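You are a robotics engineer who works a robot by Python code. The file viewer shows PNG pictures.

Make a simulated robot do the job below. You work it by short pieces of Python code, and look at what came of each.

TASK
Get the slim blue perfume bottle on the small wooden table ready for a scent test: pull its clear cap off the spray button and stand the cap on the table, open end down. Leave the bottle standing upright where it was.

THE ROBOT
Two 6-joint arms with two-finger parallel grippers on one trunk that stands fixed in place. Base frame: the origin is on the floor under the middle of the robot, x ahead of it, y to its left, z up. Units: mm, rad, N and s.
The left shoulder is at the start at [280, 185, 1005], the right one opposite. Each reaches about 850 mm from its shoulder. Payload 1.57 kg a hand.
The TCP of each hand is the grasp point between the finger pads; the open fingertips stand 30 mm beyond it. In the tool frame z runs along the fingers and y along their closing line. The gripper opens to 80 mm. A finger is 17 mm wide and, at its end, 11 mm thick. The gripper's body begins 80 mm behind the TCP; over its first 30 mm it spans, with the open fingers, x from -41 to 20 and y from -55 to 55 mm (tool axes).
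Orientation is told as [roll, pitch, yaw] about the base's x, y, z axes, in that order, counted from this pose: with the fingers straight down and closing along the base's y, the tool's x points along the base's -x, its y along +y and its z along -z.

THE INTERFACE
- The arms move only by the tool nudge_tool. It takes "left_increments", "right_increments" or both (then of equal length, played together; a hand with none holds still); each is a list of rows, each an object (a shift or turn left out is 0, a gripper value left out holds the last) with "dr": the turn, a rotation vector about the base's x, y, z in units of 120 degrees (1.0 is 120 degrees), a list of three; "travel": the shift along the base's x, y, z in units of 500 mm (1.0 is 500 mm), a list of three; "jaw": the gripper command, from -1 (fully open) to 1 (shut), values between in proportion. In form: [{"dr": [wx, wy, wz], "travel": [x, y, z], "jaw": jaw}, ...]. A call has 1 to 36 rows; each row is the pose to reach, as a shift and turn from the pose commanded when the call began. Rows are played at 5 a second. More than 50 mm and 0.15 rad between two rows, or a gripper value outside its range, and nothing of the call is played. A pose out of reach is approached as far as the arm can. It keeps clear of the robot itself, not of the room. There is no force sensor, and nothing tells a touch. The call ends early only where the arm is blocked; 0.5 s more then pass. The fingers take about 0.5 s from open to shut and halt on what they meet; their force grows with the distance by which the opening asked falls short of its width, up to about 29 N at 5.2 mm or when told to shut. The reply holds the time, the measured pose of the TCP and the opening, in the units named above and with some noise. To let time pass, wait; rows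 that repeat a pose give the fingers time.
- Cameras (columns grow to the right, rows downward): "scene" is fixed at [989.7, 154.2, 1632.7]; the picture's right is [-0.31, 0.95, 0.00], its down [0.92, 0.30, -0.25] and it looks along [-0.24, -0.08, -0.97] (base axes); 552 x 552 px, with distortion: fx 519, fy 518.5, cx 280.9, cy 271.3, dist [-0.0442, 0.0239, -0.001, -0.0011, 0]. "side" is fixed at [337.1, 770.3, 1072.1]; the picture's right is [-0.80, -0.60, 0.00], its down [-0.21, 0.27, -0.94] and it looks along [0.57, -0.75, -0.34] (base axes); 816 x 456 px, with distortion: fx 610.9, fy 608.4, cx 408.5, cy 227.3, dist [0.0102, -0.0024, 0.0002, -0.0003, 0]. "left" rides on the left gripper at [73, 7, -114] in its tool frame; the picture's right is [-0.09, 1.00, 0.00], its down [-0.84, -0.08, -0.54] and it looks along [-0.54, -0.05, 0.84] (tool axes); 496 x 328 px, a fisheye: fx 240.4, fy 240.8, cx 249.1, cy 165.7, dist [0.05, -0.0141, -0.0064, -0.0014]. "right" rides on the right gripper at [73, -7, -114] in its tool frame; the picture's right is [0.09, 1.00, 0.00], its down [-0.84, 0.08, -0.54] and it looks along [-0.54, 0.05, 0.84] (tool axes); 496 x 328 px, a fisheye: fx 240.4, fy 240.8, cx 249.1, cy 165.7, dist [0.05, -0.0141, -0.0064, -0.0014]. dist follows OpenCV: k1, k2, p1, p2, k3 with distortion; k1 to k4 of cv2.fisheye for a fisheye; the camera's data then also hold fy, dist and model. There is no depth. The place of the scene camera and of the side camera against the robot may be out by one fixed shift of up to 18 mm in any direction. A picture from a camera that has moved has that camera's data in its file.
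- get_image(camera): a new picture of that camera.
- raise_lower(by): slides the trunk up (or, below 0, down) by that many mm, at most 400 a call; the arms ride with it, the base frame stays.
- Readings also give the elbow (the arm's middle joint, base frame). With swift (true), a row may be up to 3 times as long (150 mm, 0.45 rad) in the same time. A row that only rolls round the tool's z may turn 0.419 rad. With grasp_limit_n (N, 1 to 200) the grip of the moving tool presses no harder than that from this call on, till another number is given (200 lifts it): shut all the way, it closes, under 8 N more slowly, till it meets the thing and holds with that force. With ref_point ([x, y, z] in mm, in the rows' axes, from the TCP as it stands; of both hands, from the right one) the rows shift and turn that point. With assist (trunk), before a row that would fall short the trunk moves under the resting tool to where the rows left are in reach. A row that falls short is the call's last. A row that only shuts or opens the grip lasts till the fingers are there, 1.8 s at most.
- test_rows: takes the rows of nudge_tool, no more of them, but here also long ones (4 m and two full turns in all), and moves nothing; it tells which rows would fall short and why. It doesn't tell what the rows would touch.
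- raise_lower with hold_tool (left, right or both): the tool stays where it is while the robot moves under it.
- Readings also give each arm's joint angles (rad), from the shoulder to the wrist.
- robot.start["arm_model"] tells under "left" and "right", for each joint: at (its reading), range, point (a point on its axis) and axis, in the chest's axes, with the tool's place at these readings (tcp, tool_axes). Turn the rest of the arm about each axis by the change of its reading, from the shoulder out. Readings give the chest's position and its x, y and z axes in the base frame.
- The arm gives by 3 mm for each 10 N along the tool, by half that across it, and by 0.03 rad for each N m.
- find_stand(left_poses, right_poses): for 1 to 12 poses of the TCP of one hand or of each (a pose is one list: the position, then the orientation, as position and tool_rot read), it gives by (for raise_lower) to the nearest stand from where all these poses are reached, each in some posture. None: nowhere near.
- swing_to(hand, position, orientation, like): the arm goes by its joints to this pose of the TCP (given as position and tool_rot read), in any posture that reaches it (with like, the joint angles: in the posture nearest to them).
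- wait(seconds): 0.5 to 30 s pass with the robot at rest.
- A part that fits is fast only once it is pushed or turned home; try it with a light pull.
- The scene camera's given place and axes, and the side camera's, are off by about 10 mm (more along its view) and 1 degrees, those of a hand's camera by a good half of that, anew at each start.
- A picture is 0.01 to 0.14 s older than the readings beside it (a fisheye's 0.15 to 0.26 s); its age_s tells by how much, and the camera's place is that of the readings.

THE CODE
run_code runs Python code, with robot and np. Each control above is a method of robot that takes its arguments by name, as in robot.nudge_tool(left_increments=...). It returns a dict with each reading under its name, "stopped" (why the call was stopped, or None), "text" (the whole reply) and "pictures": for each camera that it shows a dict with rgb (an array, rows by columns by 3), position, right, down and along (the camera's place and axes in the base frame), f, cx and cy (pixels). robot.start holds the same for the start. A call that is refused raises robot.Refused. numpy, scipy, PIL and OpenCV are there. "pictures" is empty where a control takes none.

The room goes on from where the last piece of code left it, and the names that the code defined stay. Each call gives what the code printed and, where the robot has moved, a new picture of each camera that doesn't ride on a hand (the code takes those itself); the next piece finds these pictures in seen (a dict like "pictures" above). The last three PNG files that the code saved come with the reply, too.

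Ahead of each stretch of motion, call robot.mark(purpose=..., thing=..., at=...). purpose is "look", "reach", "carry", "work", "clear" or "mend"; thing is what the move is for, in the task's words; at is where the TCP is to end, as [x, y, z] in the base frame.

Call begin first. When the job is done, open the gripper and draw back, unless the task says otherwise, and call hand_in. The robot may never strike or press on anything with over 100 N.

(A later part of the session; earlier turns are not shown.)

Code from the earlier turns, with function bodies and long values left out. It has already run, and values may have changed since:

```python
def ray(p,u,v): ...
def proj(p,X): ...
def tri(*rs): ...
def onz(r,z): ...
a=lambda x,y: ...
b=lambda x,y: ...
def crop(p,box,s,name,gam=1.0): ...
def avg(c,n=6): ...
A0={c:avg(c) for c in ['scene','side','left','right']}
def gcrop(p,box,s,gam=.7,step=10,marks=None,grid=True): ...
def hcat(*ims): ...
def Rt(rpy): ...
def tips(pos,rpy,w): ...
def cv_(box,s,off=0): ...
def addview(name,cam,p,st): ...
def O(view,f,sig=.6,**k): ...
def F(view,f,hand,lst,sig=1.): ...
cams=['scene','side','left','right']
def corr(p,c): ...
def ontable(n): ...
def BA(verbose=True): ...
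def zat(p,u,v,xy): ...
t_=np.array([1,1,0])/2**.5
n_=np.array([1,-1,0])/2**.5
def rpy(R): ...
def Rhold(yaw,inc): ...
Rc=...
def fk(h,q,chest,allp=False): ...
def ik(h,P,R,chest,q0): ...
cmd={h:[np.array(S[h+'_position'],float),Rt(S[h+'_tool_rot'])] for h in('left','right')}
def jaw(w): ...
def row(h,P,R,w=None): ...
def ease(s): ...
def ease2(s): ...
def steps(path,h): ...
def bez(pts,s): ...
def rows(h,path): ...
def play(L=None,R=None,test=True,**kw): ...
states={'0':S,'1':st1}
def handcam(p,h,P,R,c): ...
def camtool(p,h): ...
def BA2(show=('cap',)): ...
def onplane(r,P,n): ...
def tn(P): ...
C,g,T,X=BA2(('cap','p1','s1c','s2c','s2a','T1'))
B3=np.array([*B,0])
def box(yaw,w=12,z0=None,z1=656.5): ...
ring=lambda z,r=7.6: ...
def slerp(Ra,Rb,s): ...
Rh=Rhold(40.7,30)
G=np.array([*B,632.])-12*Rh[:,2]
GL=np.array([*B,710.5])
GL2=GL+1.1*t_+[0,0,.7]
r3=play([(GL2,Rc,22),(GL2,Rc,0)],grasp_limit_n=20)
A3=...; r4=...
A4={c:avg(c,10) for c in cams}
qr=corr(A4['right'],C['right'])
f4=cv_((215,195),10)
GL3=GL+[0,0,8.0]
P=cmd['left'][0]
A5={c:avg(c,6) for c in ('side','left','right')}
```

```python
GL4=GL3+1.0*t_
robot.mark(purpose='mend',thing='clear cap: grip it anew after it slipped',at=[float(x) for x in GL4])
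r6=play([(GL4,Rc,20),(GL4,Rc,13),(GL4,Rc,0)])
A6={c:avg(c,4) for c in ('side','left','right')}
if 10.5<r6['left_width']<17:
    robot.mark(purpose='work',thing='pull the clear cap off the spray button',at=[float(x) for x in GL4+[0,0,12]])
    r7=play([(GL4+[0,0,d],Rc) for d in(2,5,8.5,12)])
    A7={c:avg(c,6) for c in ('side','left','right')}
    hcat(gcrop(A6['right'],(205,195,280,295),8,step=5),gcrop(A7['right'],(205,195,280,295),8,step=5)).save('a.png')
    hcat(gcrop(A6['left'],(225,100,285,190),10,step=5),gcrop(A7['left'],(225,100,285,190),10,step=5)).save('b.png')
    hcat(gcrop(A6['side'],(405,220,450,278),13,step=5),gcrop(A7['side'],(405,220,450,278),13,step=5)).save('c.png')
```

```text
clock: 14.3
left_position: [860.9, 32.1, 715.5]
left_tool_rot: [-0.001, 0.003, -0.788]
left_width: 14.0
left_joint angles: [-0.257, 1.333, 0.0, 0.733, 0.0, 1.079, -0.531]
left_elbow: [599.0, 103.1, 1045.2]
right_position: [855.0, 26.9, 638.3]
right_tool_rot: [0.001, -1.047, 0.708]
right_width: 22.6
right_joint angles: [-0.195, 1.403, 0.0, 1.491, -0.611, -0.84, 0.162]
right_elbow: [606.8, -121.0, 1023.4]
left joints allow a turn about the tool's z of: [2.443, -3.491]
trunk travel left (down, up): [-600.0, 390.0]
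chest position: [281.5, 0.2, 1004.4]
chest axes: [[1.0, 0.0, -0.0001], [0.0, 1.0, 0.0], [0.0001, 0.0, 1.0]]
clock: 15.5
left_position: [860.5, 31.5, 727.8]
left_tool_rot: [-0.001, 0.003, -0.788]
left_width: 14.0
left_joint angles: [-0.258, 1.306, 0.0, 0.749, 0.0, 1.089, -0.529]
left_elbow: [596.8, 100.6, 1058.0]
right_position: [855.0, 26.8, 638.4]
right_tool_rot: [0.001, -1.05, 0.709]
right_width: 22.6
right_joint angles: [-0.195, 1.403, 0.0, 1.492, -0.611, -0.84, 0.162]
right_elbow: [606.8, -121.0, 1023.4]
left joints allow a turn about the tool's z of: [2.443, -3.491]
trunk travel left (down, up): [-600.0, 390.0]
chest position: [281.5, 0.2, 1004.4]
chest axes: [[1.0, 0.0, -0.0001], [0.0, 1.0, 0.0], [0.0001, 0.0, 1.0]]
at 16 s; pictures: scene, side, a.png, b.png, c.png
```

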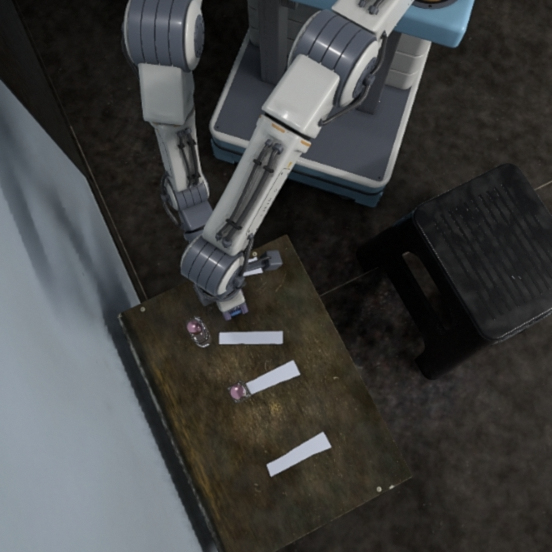

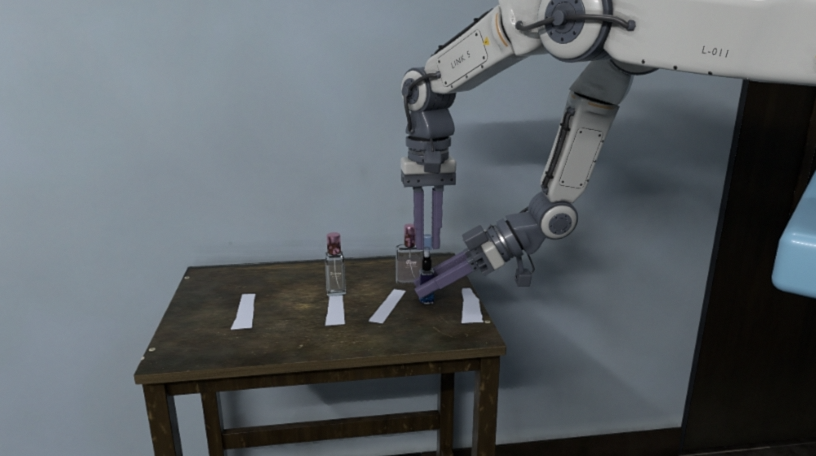

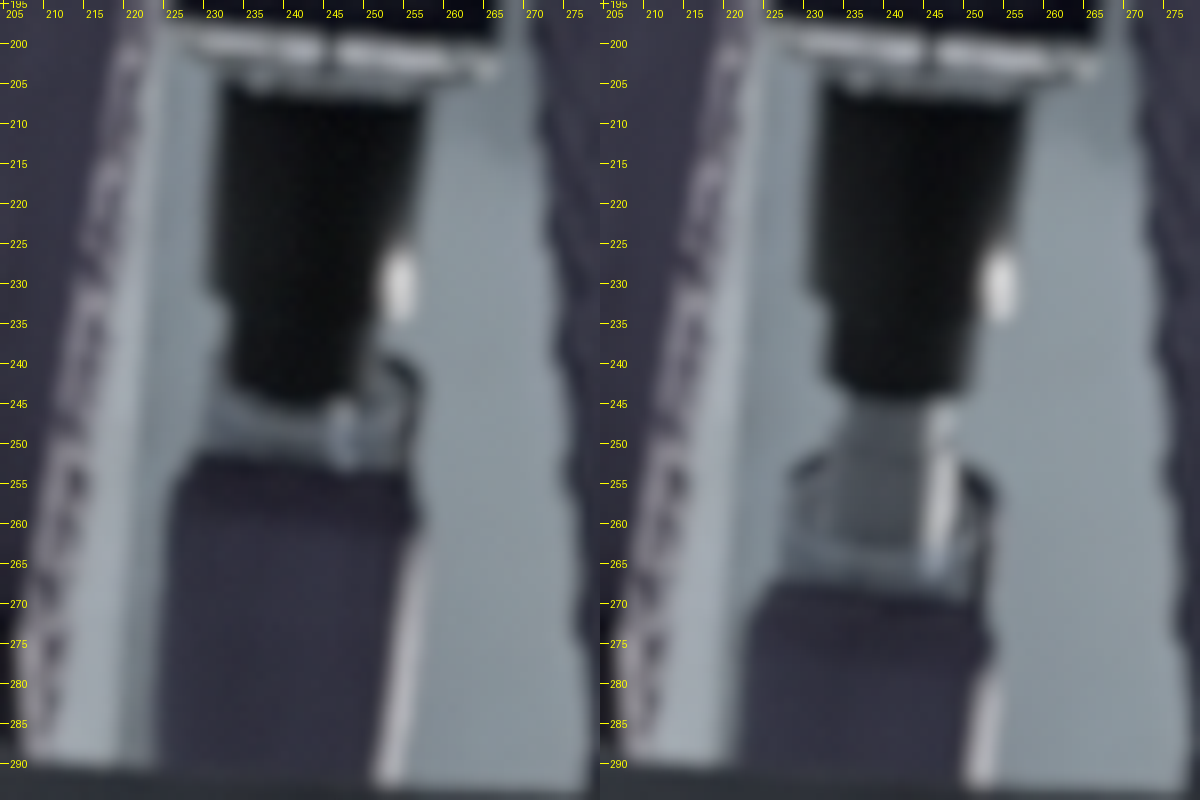

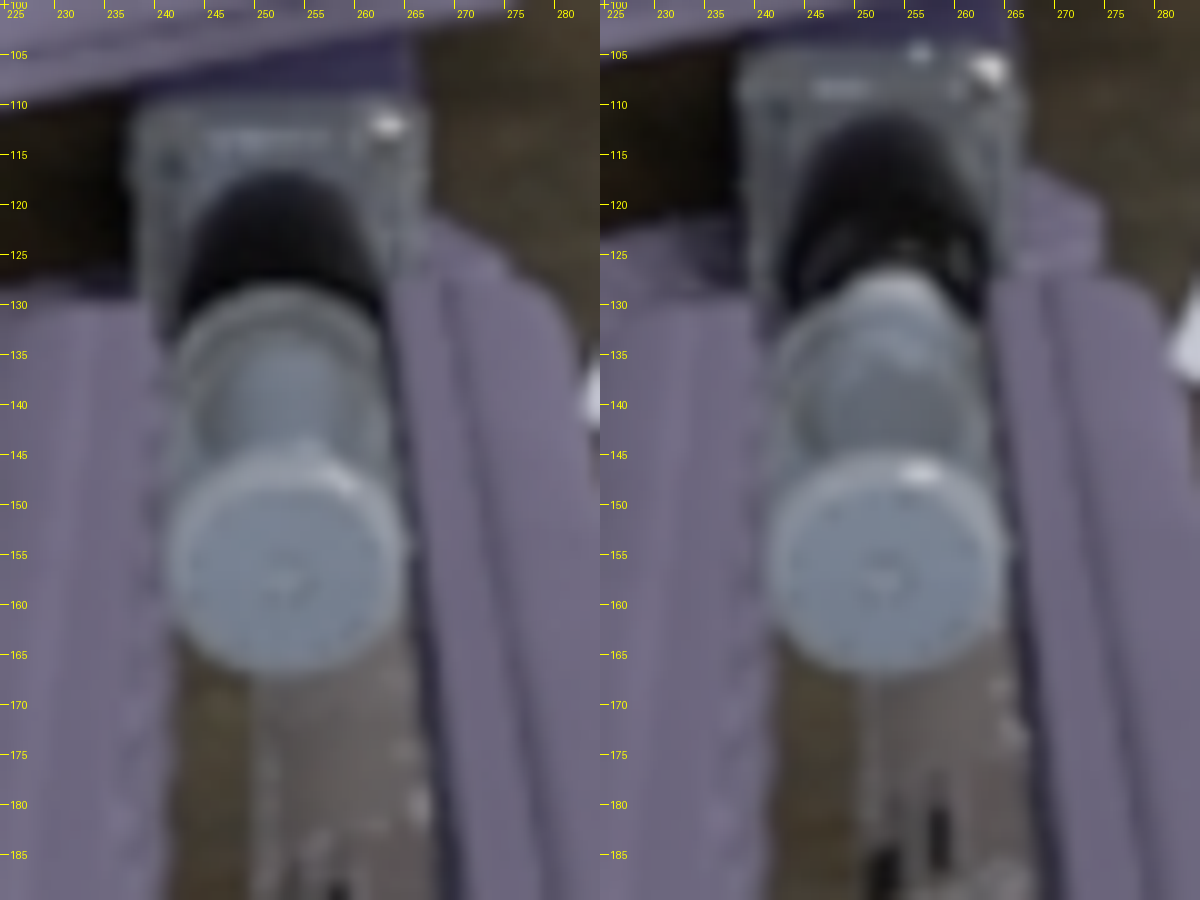

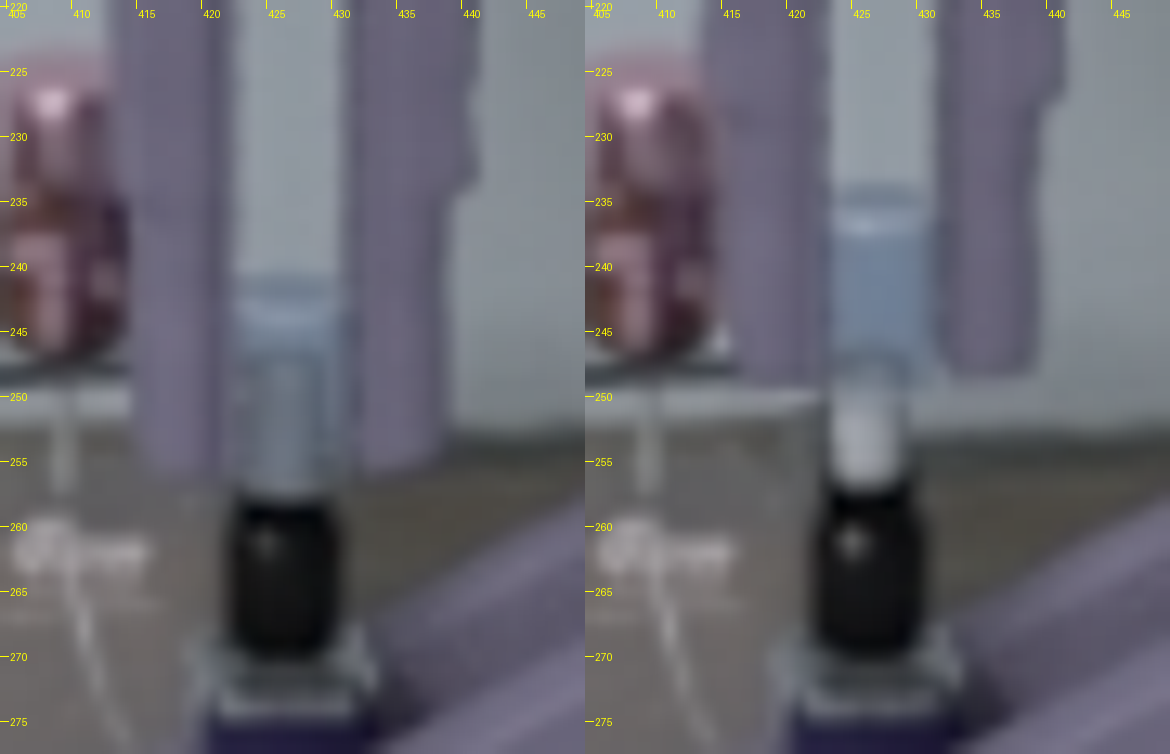

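```python
PL=B3+15*t_-90*n_
P0_=cmd['left'][0].copy()
Pa=P0_+[0,0,16]+.4*t_
Pend=PL+[0,0,642.5]
pL=[(P0_+[0,0,4]+.2*t_,Rc),(P0_+[0,0,9.5]+.4*t_,Rc),(Pa,Rc)]
n=12
for i in range(1,n+1):
    u=i/n;s=.35*u+.65*ease(u) if i<n else 1
    s=1-(1-u)**1.35 if u>.5 else 1-(1-u)**1.35*1.0
    pL.append((bez([Pa,Pa+[0,0,28],PL+[0,0,770],PL+[0,0,680],Pend],s),Rc))
pR=[(G,Rh,0)]*3+[(G,Rh,30),(G,Rh,45),(G,Rh,54)]
m=len(pL)-len(pR)
for i in range(1,m+1): pR.append((G-130*ease(i/m)*Rh[:,2],Rh,54))
for p in pL: print(tn(p[0]),end=' ')
print(steps(pL,'left'),steps(pR,'right'))
robot.mark(purpose='carry',thing='clear cap to the table, open end down; right hand lets go of the bottle',at=[float(x) for x in Pend])
r8=play(pL,pR)
if r8:
    A8={c:avg(c,6) for c in cams}
    gcrop(A8['left'],(0,0,496,328),2,grid=False).save('a.png');gcrop(A8['right'],(200,20,400,220),5).save('b.png');gcrop(A8['side'],(395,235,475,345),9,step=5).save('c.png')
```

```text
[  1.2  -0.  734.5] [  1.4  -0.  740. ] [  1.4  -0.  746.5] [  2.3  -5.7 756.3] [  4.2 -18.8 759.9] [  6.7 -34.8 757.3] [  9.  -50.5 749.2] [ 11.1 -64.1 736.6] [ 12.7 -74.7 721. ] [ 13.8 -82.  703.9] [ 14.5 -86.5 686.8] [ 14.8 -88.8 671.1] [ 15.  -89.8 658. ] [ 15.  -90.  648.1] [ 15.  -90.  642.5] (np.float64(18.909179774028157), 0.0) (np.float64(21.577503429355247), 0.0)
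clock: 19.0
left_position: [807.4, 103.9, 639.5]
left_tool_rot: [-0.001, 0.003, -0.788]
left_width: 14.0
left_joint angles: [-0.154, 1.267, 0.0, 1.197, -0.002, 0.679, -0.634]
left_elbow: [600.2, 135.4, 1068.9]
right_position: [767.7, -47.4, 702.7]
right_tool_rot: [0.002, -1.05, 0.706]
right_width: 53.6
right_joint angles: [-0.03, 1.148, 0.0, 2.028, -0.668, -1.075, -0.024]
right_elbow: [593.7, -176.8, 1108.0]
left joints allow a turn about the tool's z of: [2.269, -3.665]
right joints allow a turn about the tool's z of: [2.967, -2.967]
trunk travel left (down, up): [-600.0, 390.0]
chest position: [281.5, 0.2, 1004.4]
chest axes: [[1.0, 0.0, -0.0001], [0.0, 1.0, 0.0], [0.0001, 0.0, 1.0]]
at 19 s; pictures: scene, side, a.png, b.png, c.png
```

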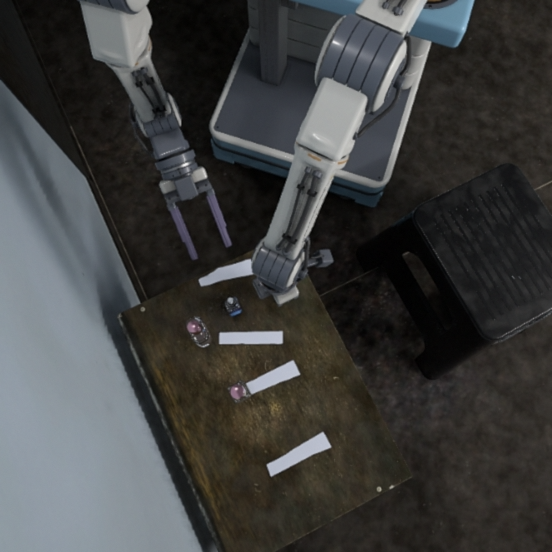

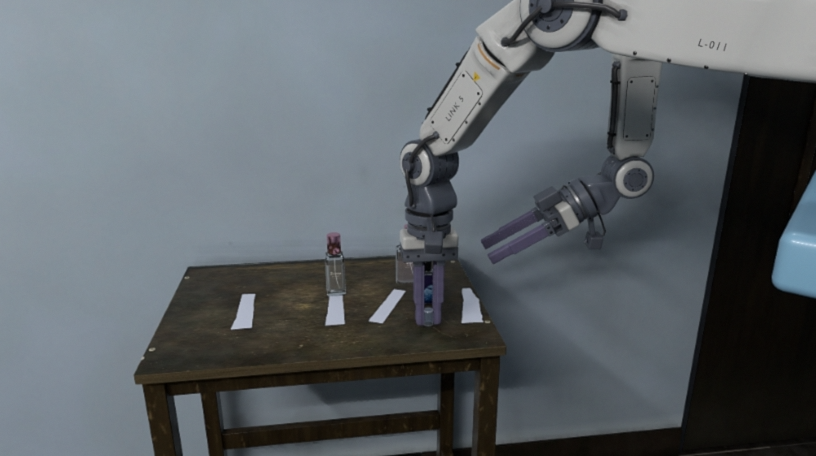

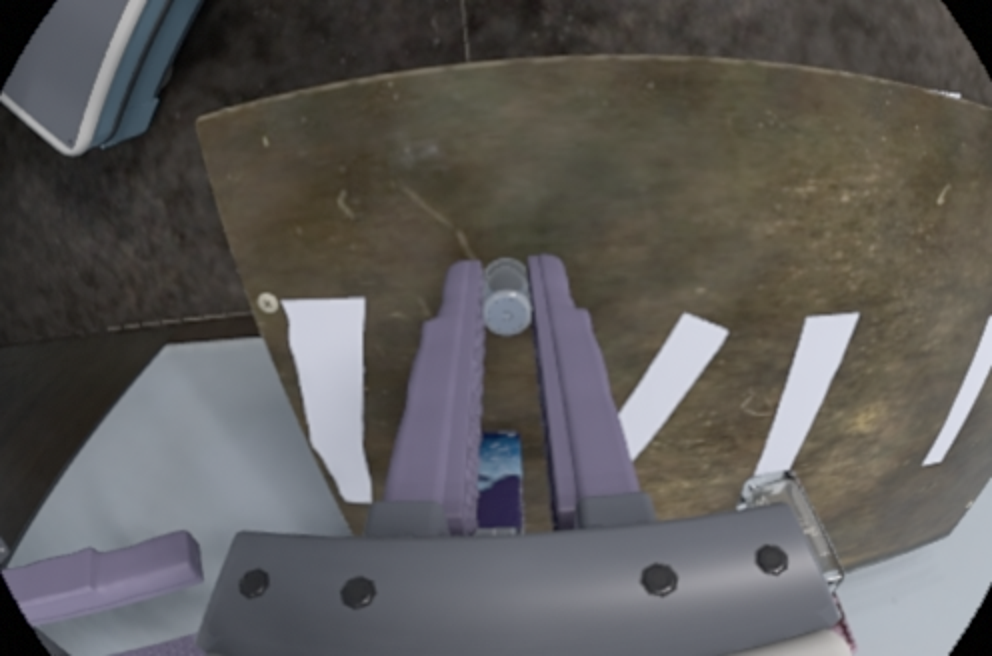

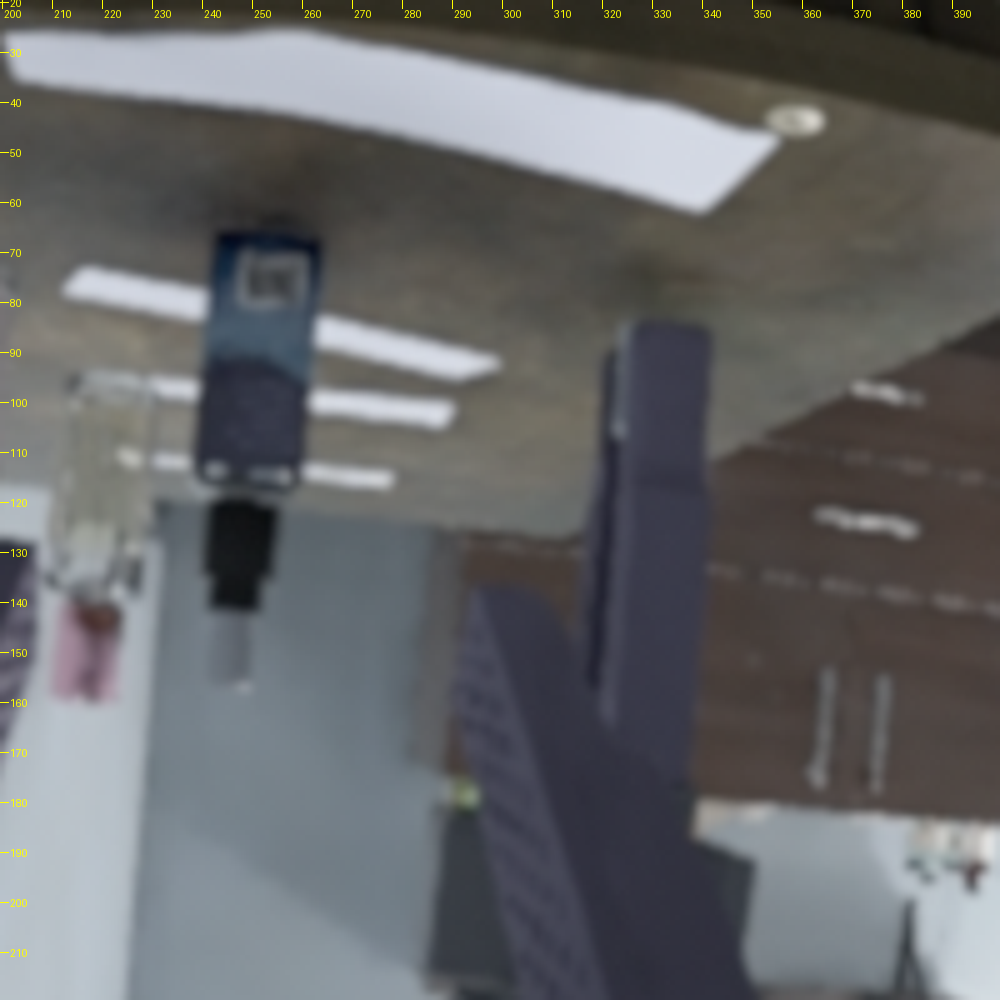

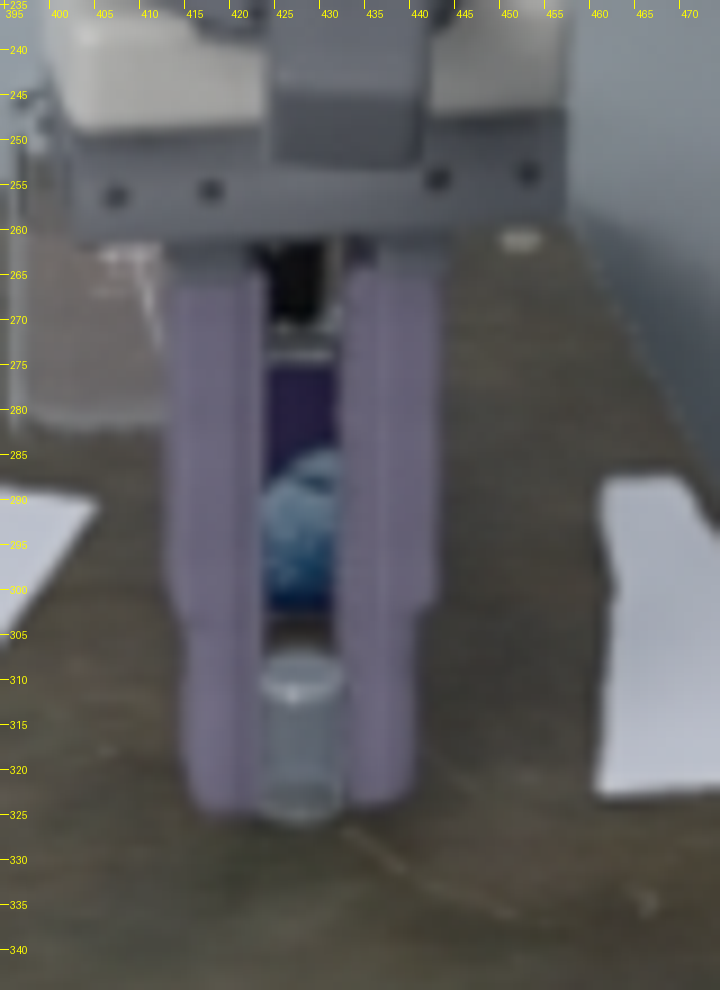

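```python
st8={k:v for k,v in r8.items() if k!='pictures'};states['8']=st8
for c in cams: addview(c+'8',c,A8[c],st8)
h2=cv_((0,0),2);f8=cv_((200,20),5);s8=cv_((395,235),9)
O('left8',h2,sig=.7,sc1=(267,302),s1d=(281,299),s1c=(366,297),s1b=(372,502),s2c=(686,313),s2d=(729,331),s3c=(805,317),s3d=(859,312),T1=(196,120))
O('right8',f8,sc1=(795,120),s1d=(783,137),s1c=(705,216),s1a=(4,32),s1b=(14,79),s2a=(84,266),s2b=(60,293),s2c=(503,363))
C,g,T,X=BA2(('cap',))
qs=corr(A8['side'],C['side']);qr=handcam(A8['right'],'right',*T['right','8'],C['right'])
Pc=T['left','8'][0]
print('rim front',onplane(ray(qs,*s8(300,824)),Pc-7.7*n_,n_),'tips front',onplane(ray(qs,*s8(225,812)),Pc-8.2*n_,n_),onplane(ray(qs,*s8(375,806)),Pc-8.2*n_,n_),'top back',onplane(ray(qs,*s8(300,648)),Pc+7*n_,n_))
print('tip by right',onplane(ray(qr,*f8(668,322)),Pc-15*t_,t_))
```

```text
cost 46.09498460162473 g [600.31   8.17  30.12   0.72]
scene [ 7.7 14.5 26.8] [-0.74  0.48 -0.39]
side [ -2.9   8.2 -16.9] [-0.13  0.03  0.21]
left [-3.7  1.3 -2.9] [ 0.08  0.38 -0.42]
right [ 0.9 -1.5  6.1] [ 0.26 -0.3  -0.57]
('left', '0') [551.3 258.8 921.7] [ 0.04 -0.01 -0.02] read [551.5, 259.5, 920.3] [551.1 258.8 922.5]
('right', '0') [ 570.1 -213.5  947.5] [-0.03  0.03  0.02] read [570.3, -214.1, 947.4] [ 570.4 -214.   947.6]
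('left', '1') [864.2  32.7 768.1] [  0.     0.09 -45.12] read [864.5, 32.7, 767.7] [864.   32.5 768.5]
('right', '1') [812.  -18.8 671.8] [ -0.06 -59.9   45.17] read [812.2, -18.9, 671.9] [811.3 -17.6 670.8]
('left', '8') [806.9 104.2 639.5] [ -0.1    0.15 -45.07] read [807.4, 103.9, 639.5] [807.5 104.  640.4]
('right', '8') [767.6 -47.3 702.8] [ -0.21 -60.13  40.84] read [767.7, -47.4, 702.7] [765.7 -47.  703.4]
cap [860.8  32.6 700.2]
res ('side1', ('right', -1, -1), array([0.9, 1.3]))
res ('right1', ('right', 1, -1), array([1.3, 0.1]))
res ('right1', ('right', -1, 1), array([0. , 1.5]))
rim front [802.48105019 110.68484726 606.40392551] tips front [811.31391298 120.22481683 610.04678549] [793.06105457 101.97195842 609.11538729] top back [811.23939046  98.65424816 632.21510177]
tip by right [796.81856815  93.07963724 610.21306676]
at 19 s; pictures: none, as the robot has not moved
```

```python
Pd=Pend-[0,0,7.0]
robot.mark(purpose='carry',thing='stand the clear cap on the table, open end down',at=[float(x) for x in Pd])
r9=play([(Pend-[0,0,d],Rc) for d in(3,5.5,7)])
A9={c:avg(c,6) for c in ('side','left','right')}
print(camtool(A9['left'],'left')[0])
hcat(gcrop(A8['side'],(408,295,448,340),14,step=5),gcrop(A9['side'],(408,295,448,340),14,step=5)).save('a.png')
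hcat(gcrop(A8['left'],(225,105,285,180),10,step=5),gcrop(A9['left'],(225,105,285,180),10,step=5)).save('b.png')
hcat(gcrop(A8['right'],(305,60,355,120),10,step=5),gcrop(A9['right'],(305,60,355,120),10,step=5)).save('c.png')
```

```text
clock: 20.0
left_position: [806.8, 105.2, 632.4]
left_tool_rot: [-0.001, 0.003, -0.788]
left_width: 14.0
left_joint angles: [-0.152, 1.285, 0.0, 1.187, -0.002, 0.675, -0.634]
left_elbow: [602.0, 136.3, 1065.1]
right_position: [767.6, -47.3, 702.5]
right_tool_rot: [0.002, -1.05, 0.706]
right_width: 53.6
right_joint angles: [-0.03, 1.148, 0.0, 2.028, -0.668, -1.075, -0.024]
right_elbow: [593.0, -176.9, 1108.6]
left joints allow a turn about the tool's z of: [2.269, -3.665]
trunk travel left (down, up): [-600.0, 390.0]
chest position: [281.5, 0.2, 1004.4]
chest axes: [[1.0, 0.0, -0.0001], [0.0, 1.0, 0.0], [0.0001, 0.0, 1.0]]
[806.7291665  104.10882996 632.11229259]
at 20 s; pictures: scene, side, a.png, b.png, c.png
```

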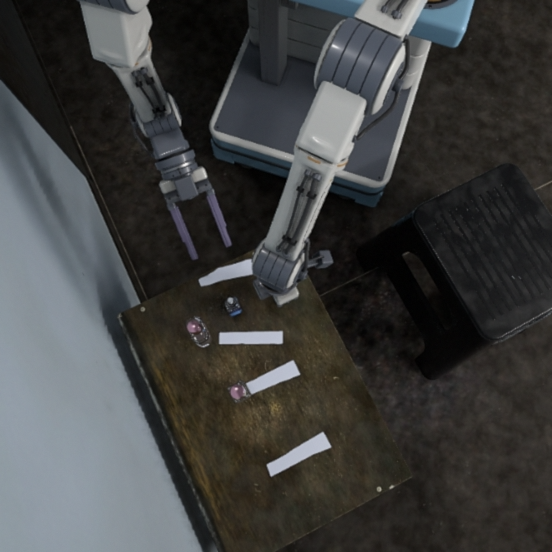

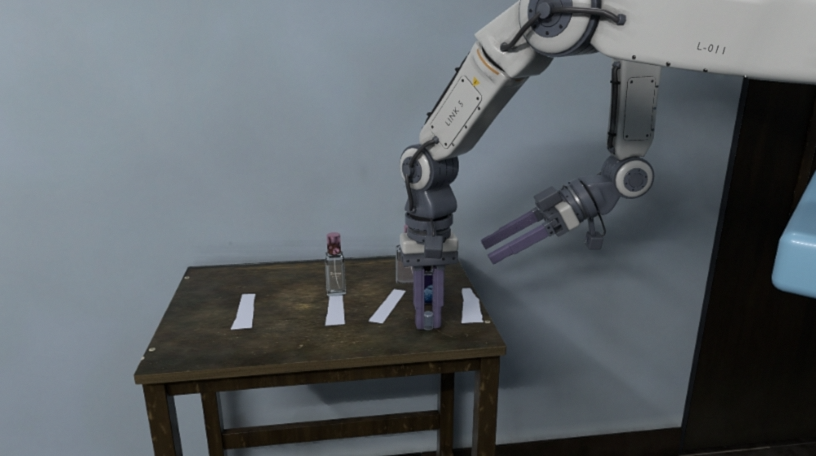

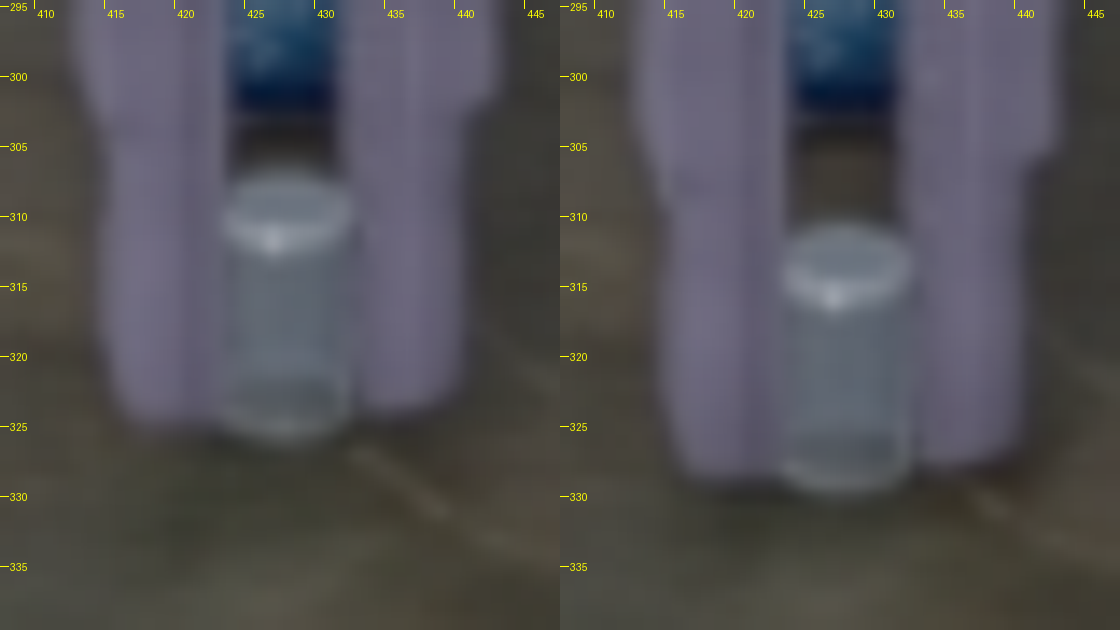

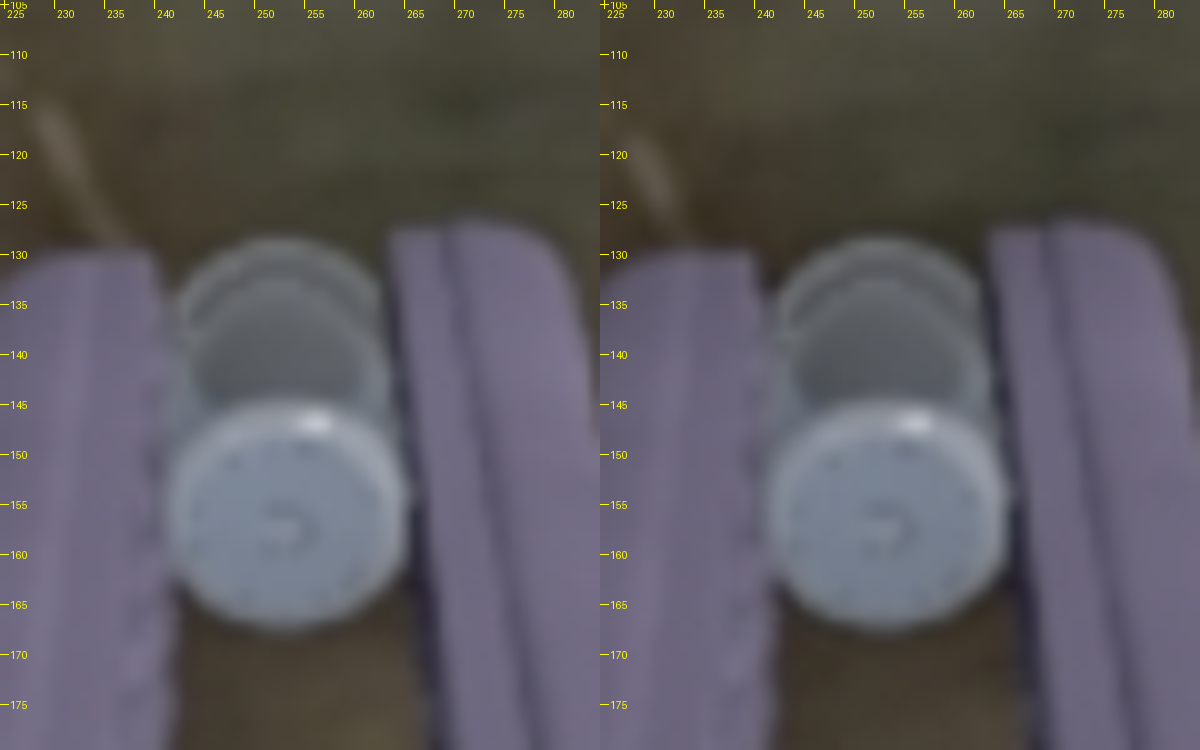

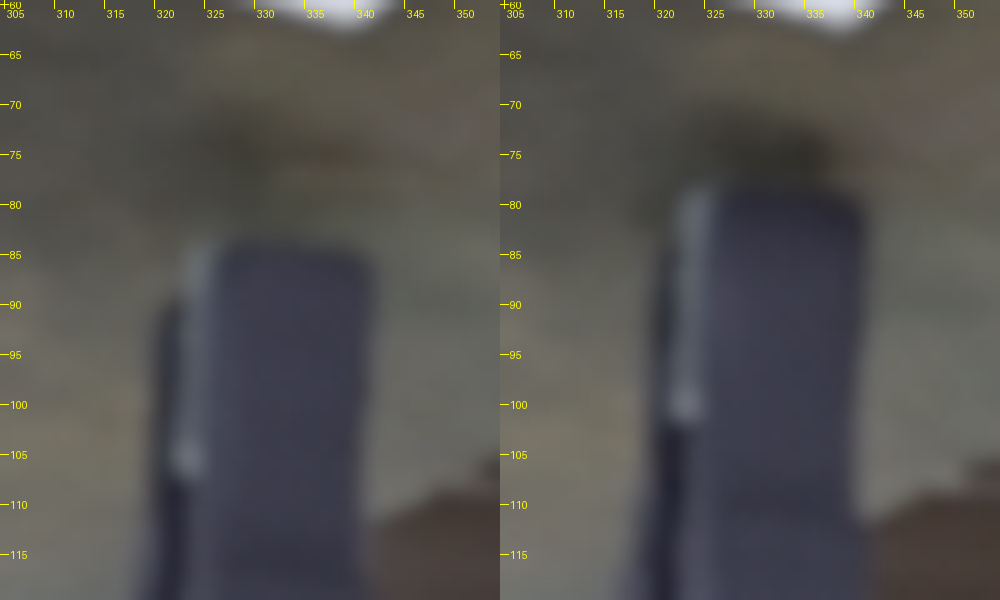

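```python
Pf=Pd+[-45,45,135]
pL=[(Pd,Rc,18),(Pd,Rc,28),(Pd+[0,0,4],Rc,40),(Pd+[0,0,15],Rc,46),(Pd+[0,0,33],Rc,52)]
Pa=Pd+[0,0,33]
for s in(.22,.45,.67,.86,1): pL.append((bez([Pa,Pa+[0,0,55],Pf],s),Rc,52+28*s))
robot.mark(purpose='clear',thing='clear cap standing on the table',at=[float(x) for x in Pf])
r10=play(pL)
A10={c:avg(c,6) for c in cams}
hcat(gcrop(A0['side'],(360,215,490,345),5),gcrop(A10['side'],(360,215,490,345),5)).save('a.png')
gcrop(A10['right'],(190,20,390,180),6).save('b.png')
gcrop(A10['left'],(130,60,400,270),4).save('c.png')
```

```text
clock: 22.9
left_position: [762.2, 151.4, 767.5]
left_tool_rot: [0.0, -0.001, -0.788]
left_width: 79.9
left_joint angles: [-0.068, 0.85, 0.0, 1.604, 0.002, 0.688, -0.723]
left_elbow: [551.8, 165.1, 1196.8]
right_position: [767.6, -47.4, 702.6]
right_tool_rot: [0.002, -1.05, 0.706]
right_width: 53.6
right_joint angles: [-0.03, 1.148, 0.0, 2.028, -0.668, -1.077, -0.024]
right_elbow: [593.0, -176.9, 1108.6]
left joints allow a turn about the tool's z of: [2.269, -3.665]
trunk travel left (down, up): [-600.0, 390.0]
chest position: [281.5, 0.2, 1004.4]
chest axes: [[1.0, -0.0001, -0.0001], [0.0001, 1.0, 0.0], [0.0001, 0.0, 1.0]]
at 23 s; pictures: scene, side, a.png, b.png, c.png
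```

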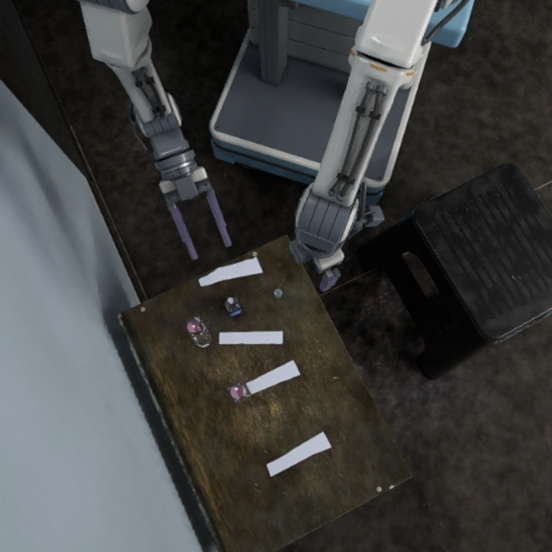

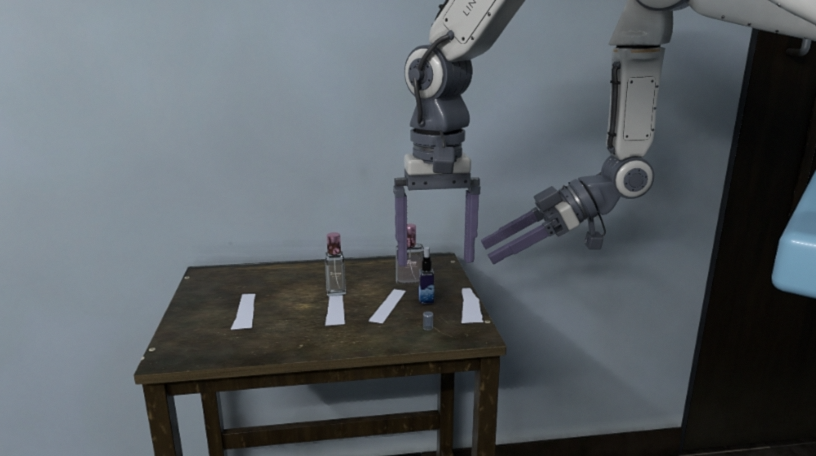

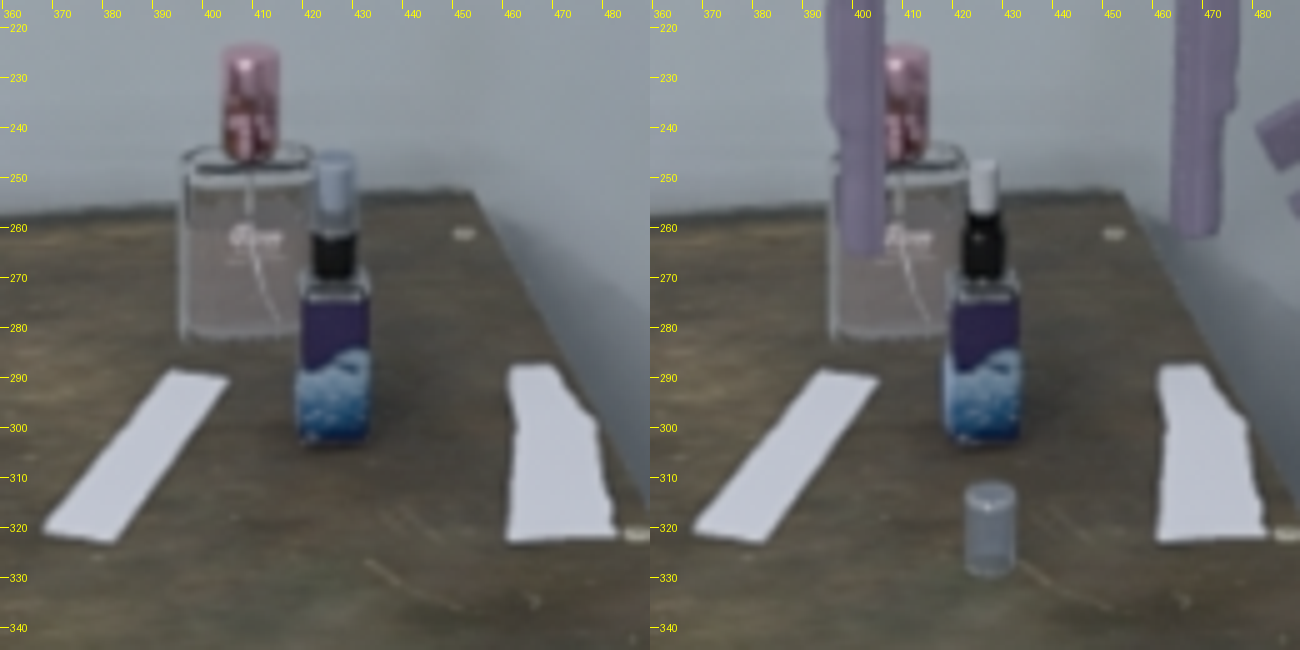

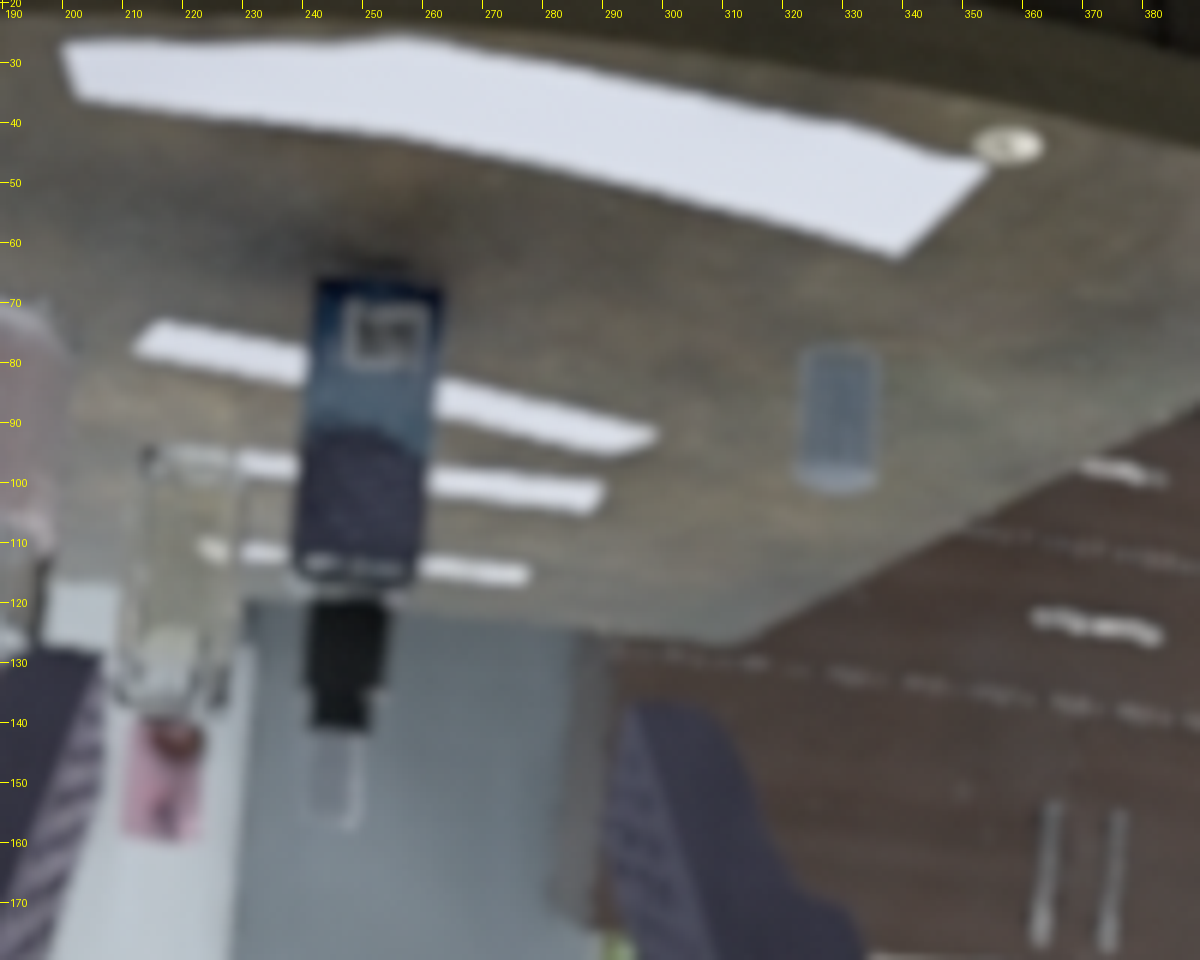

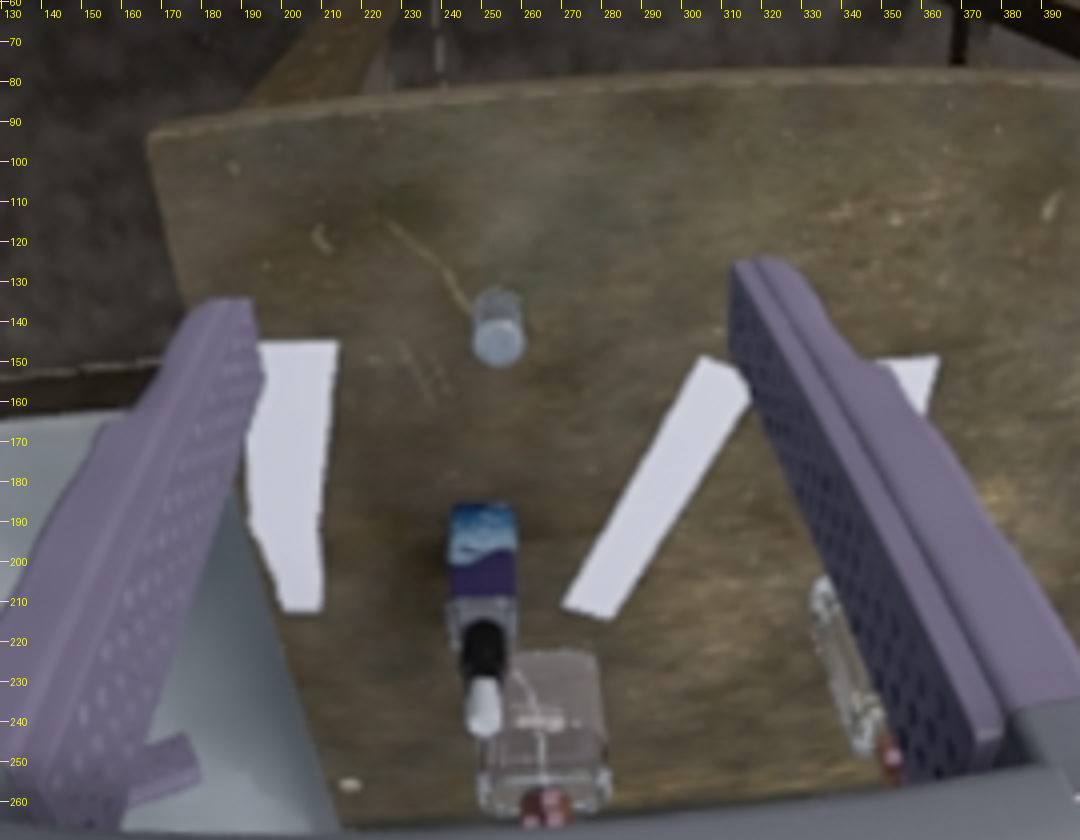

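Request:
hand_in()

```text
Handed in.
```

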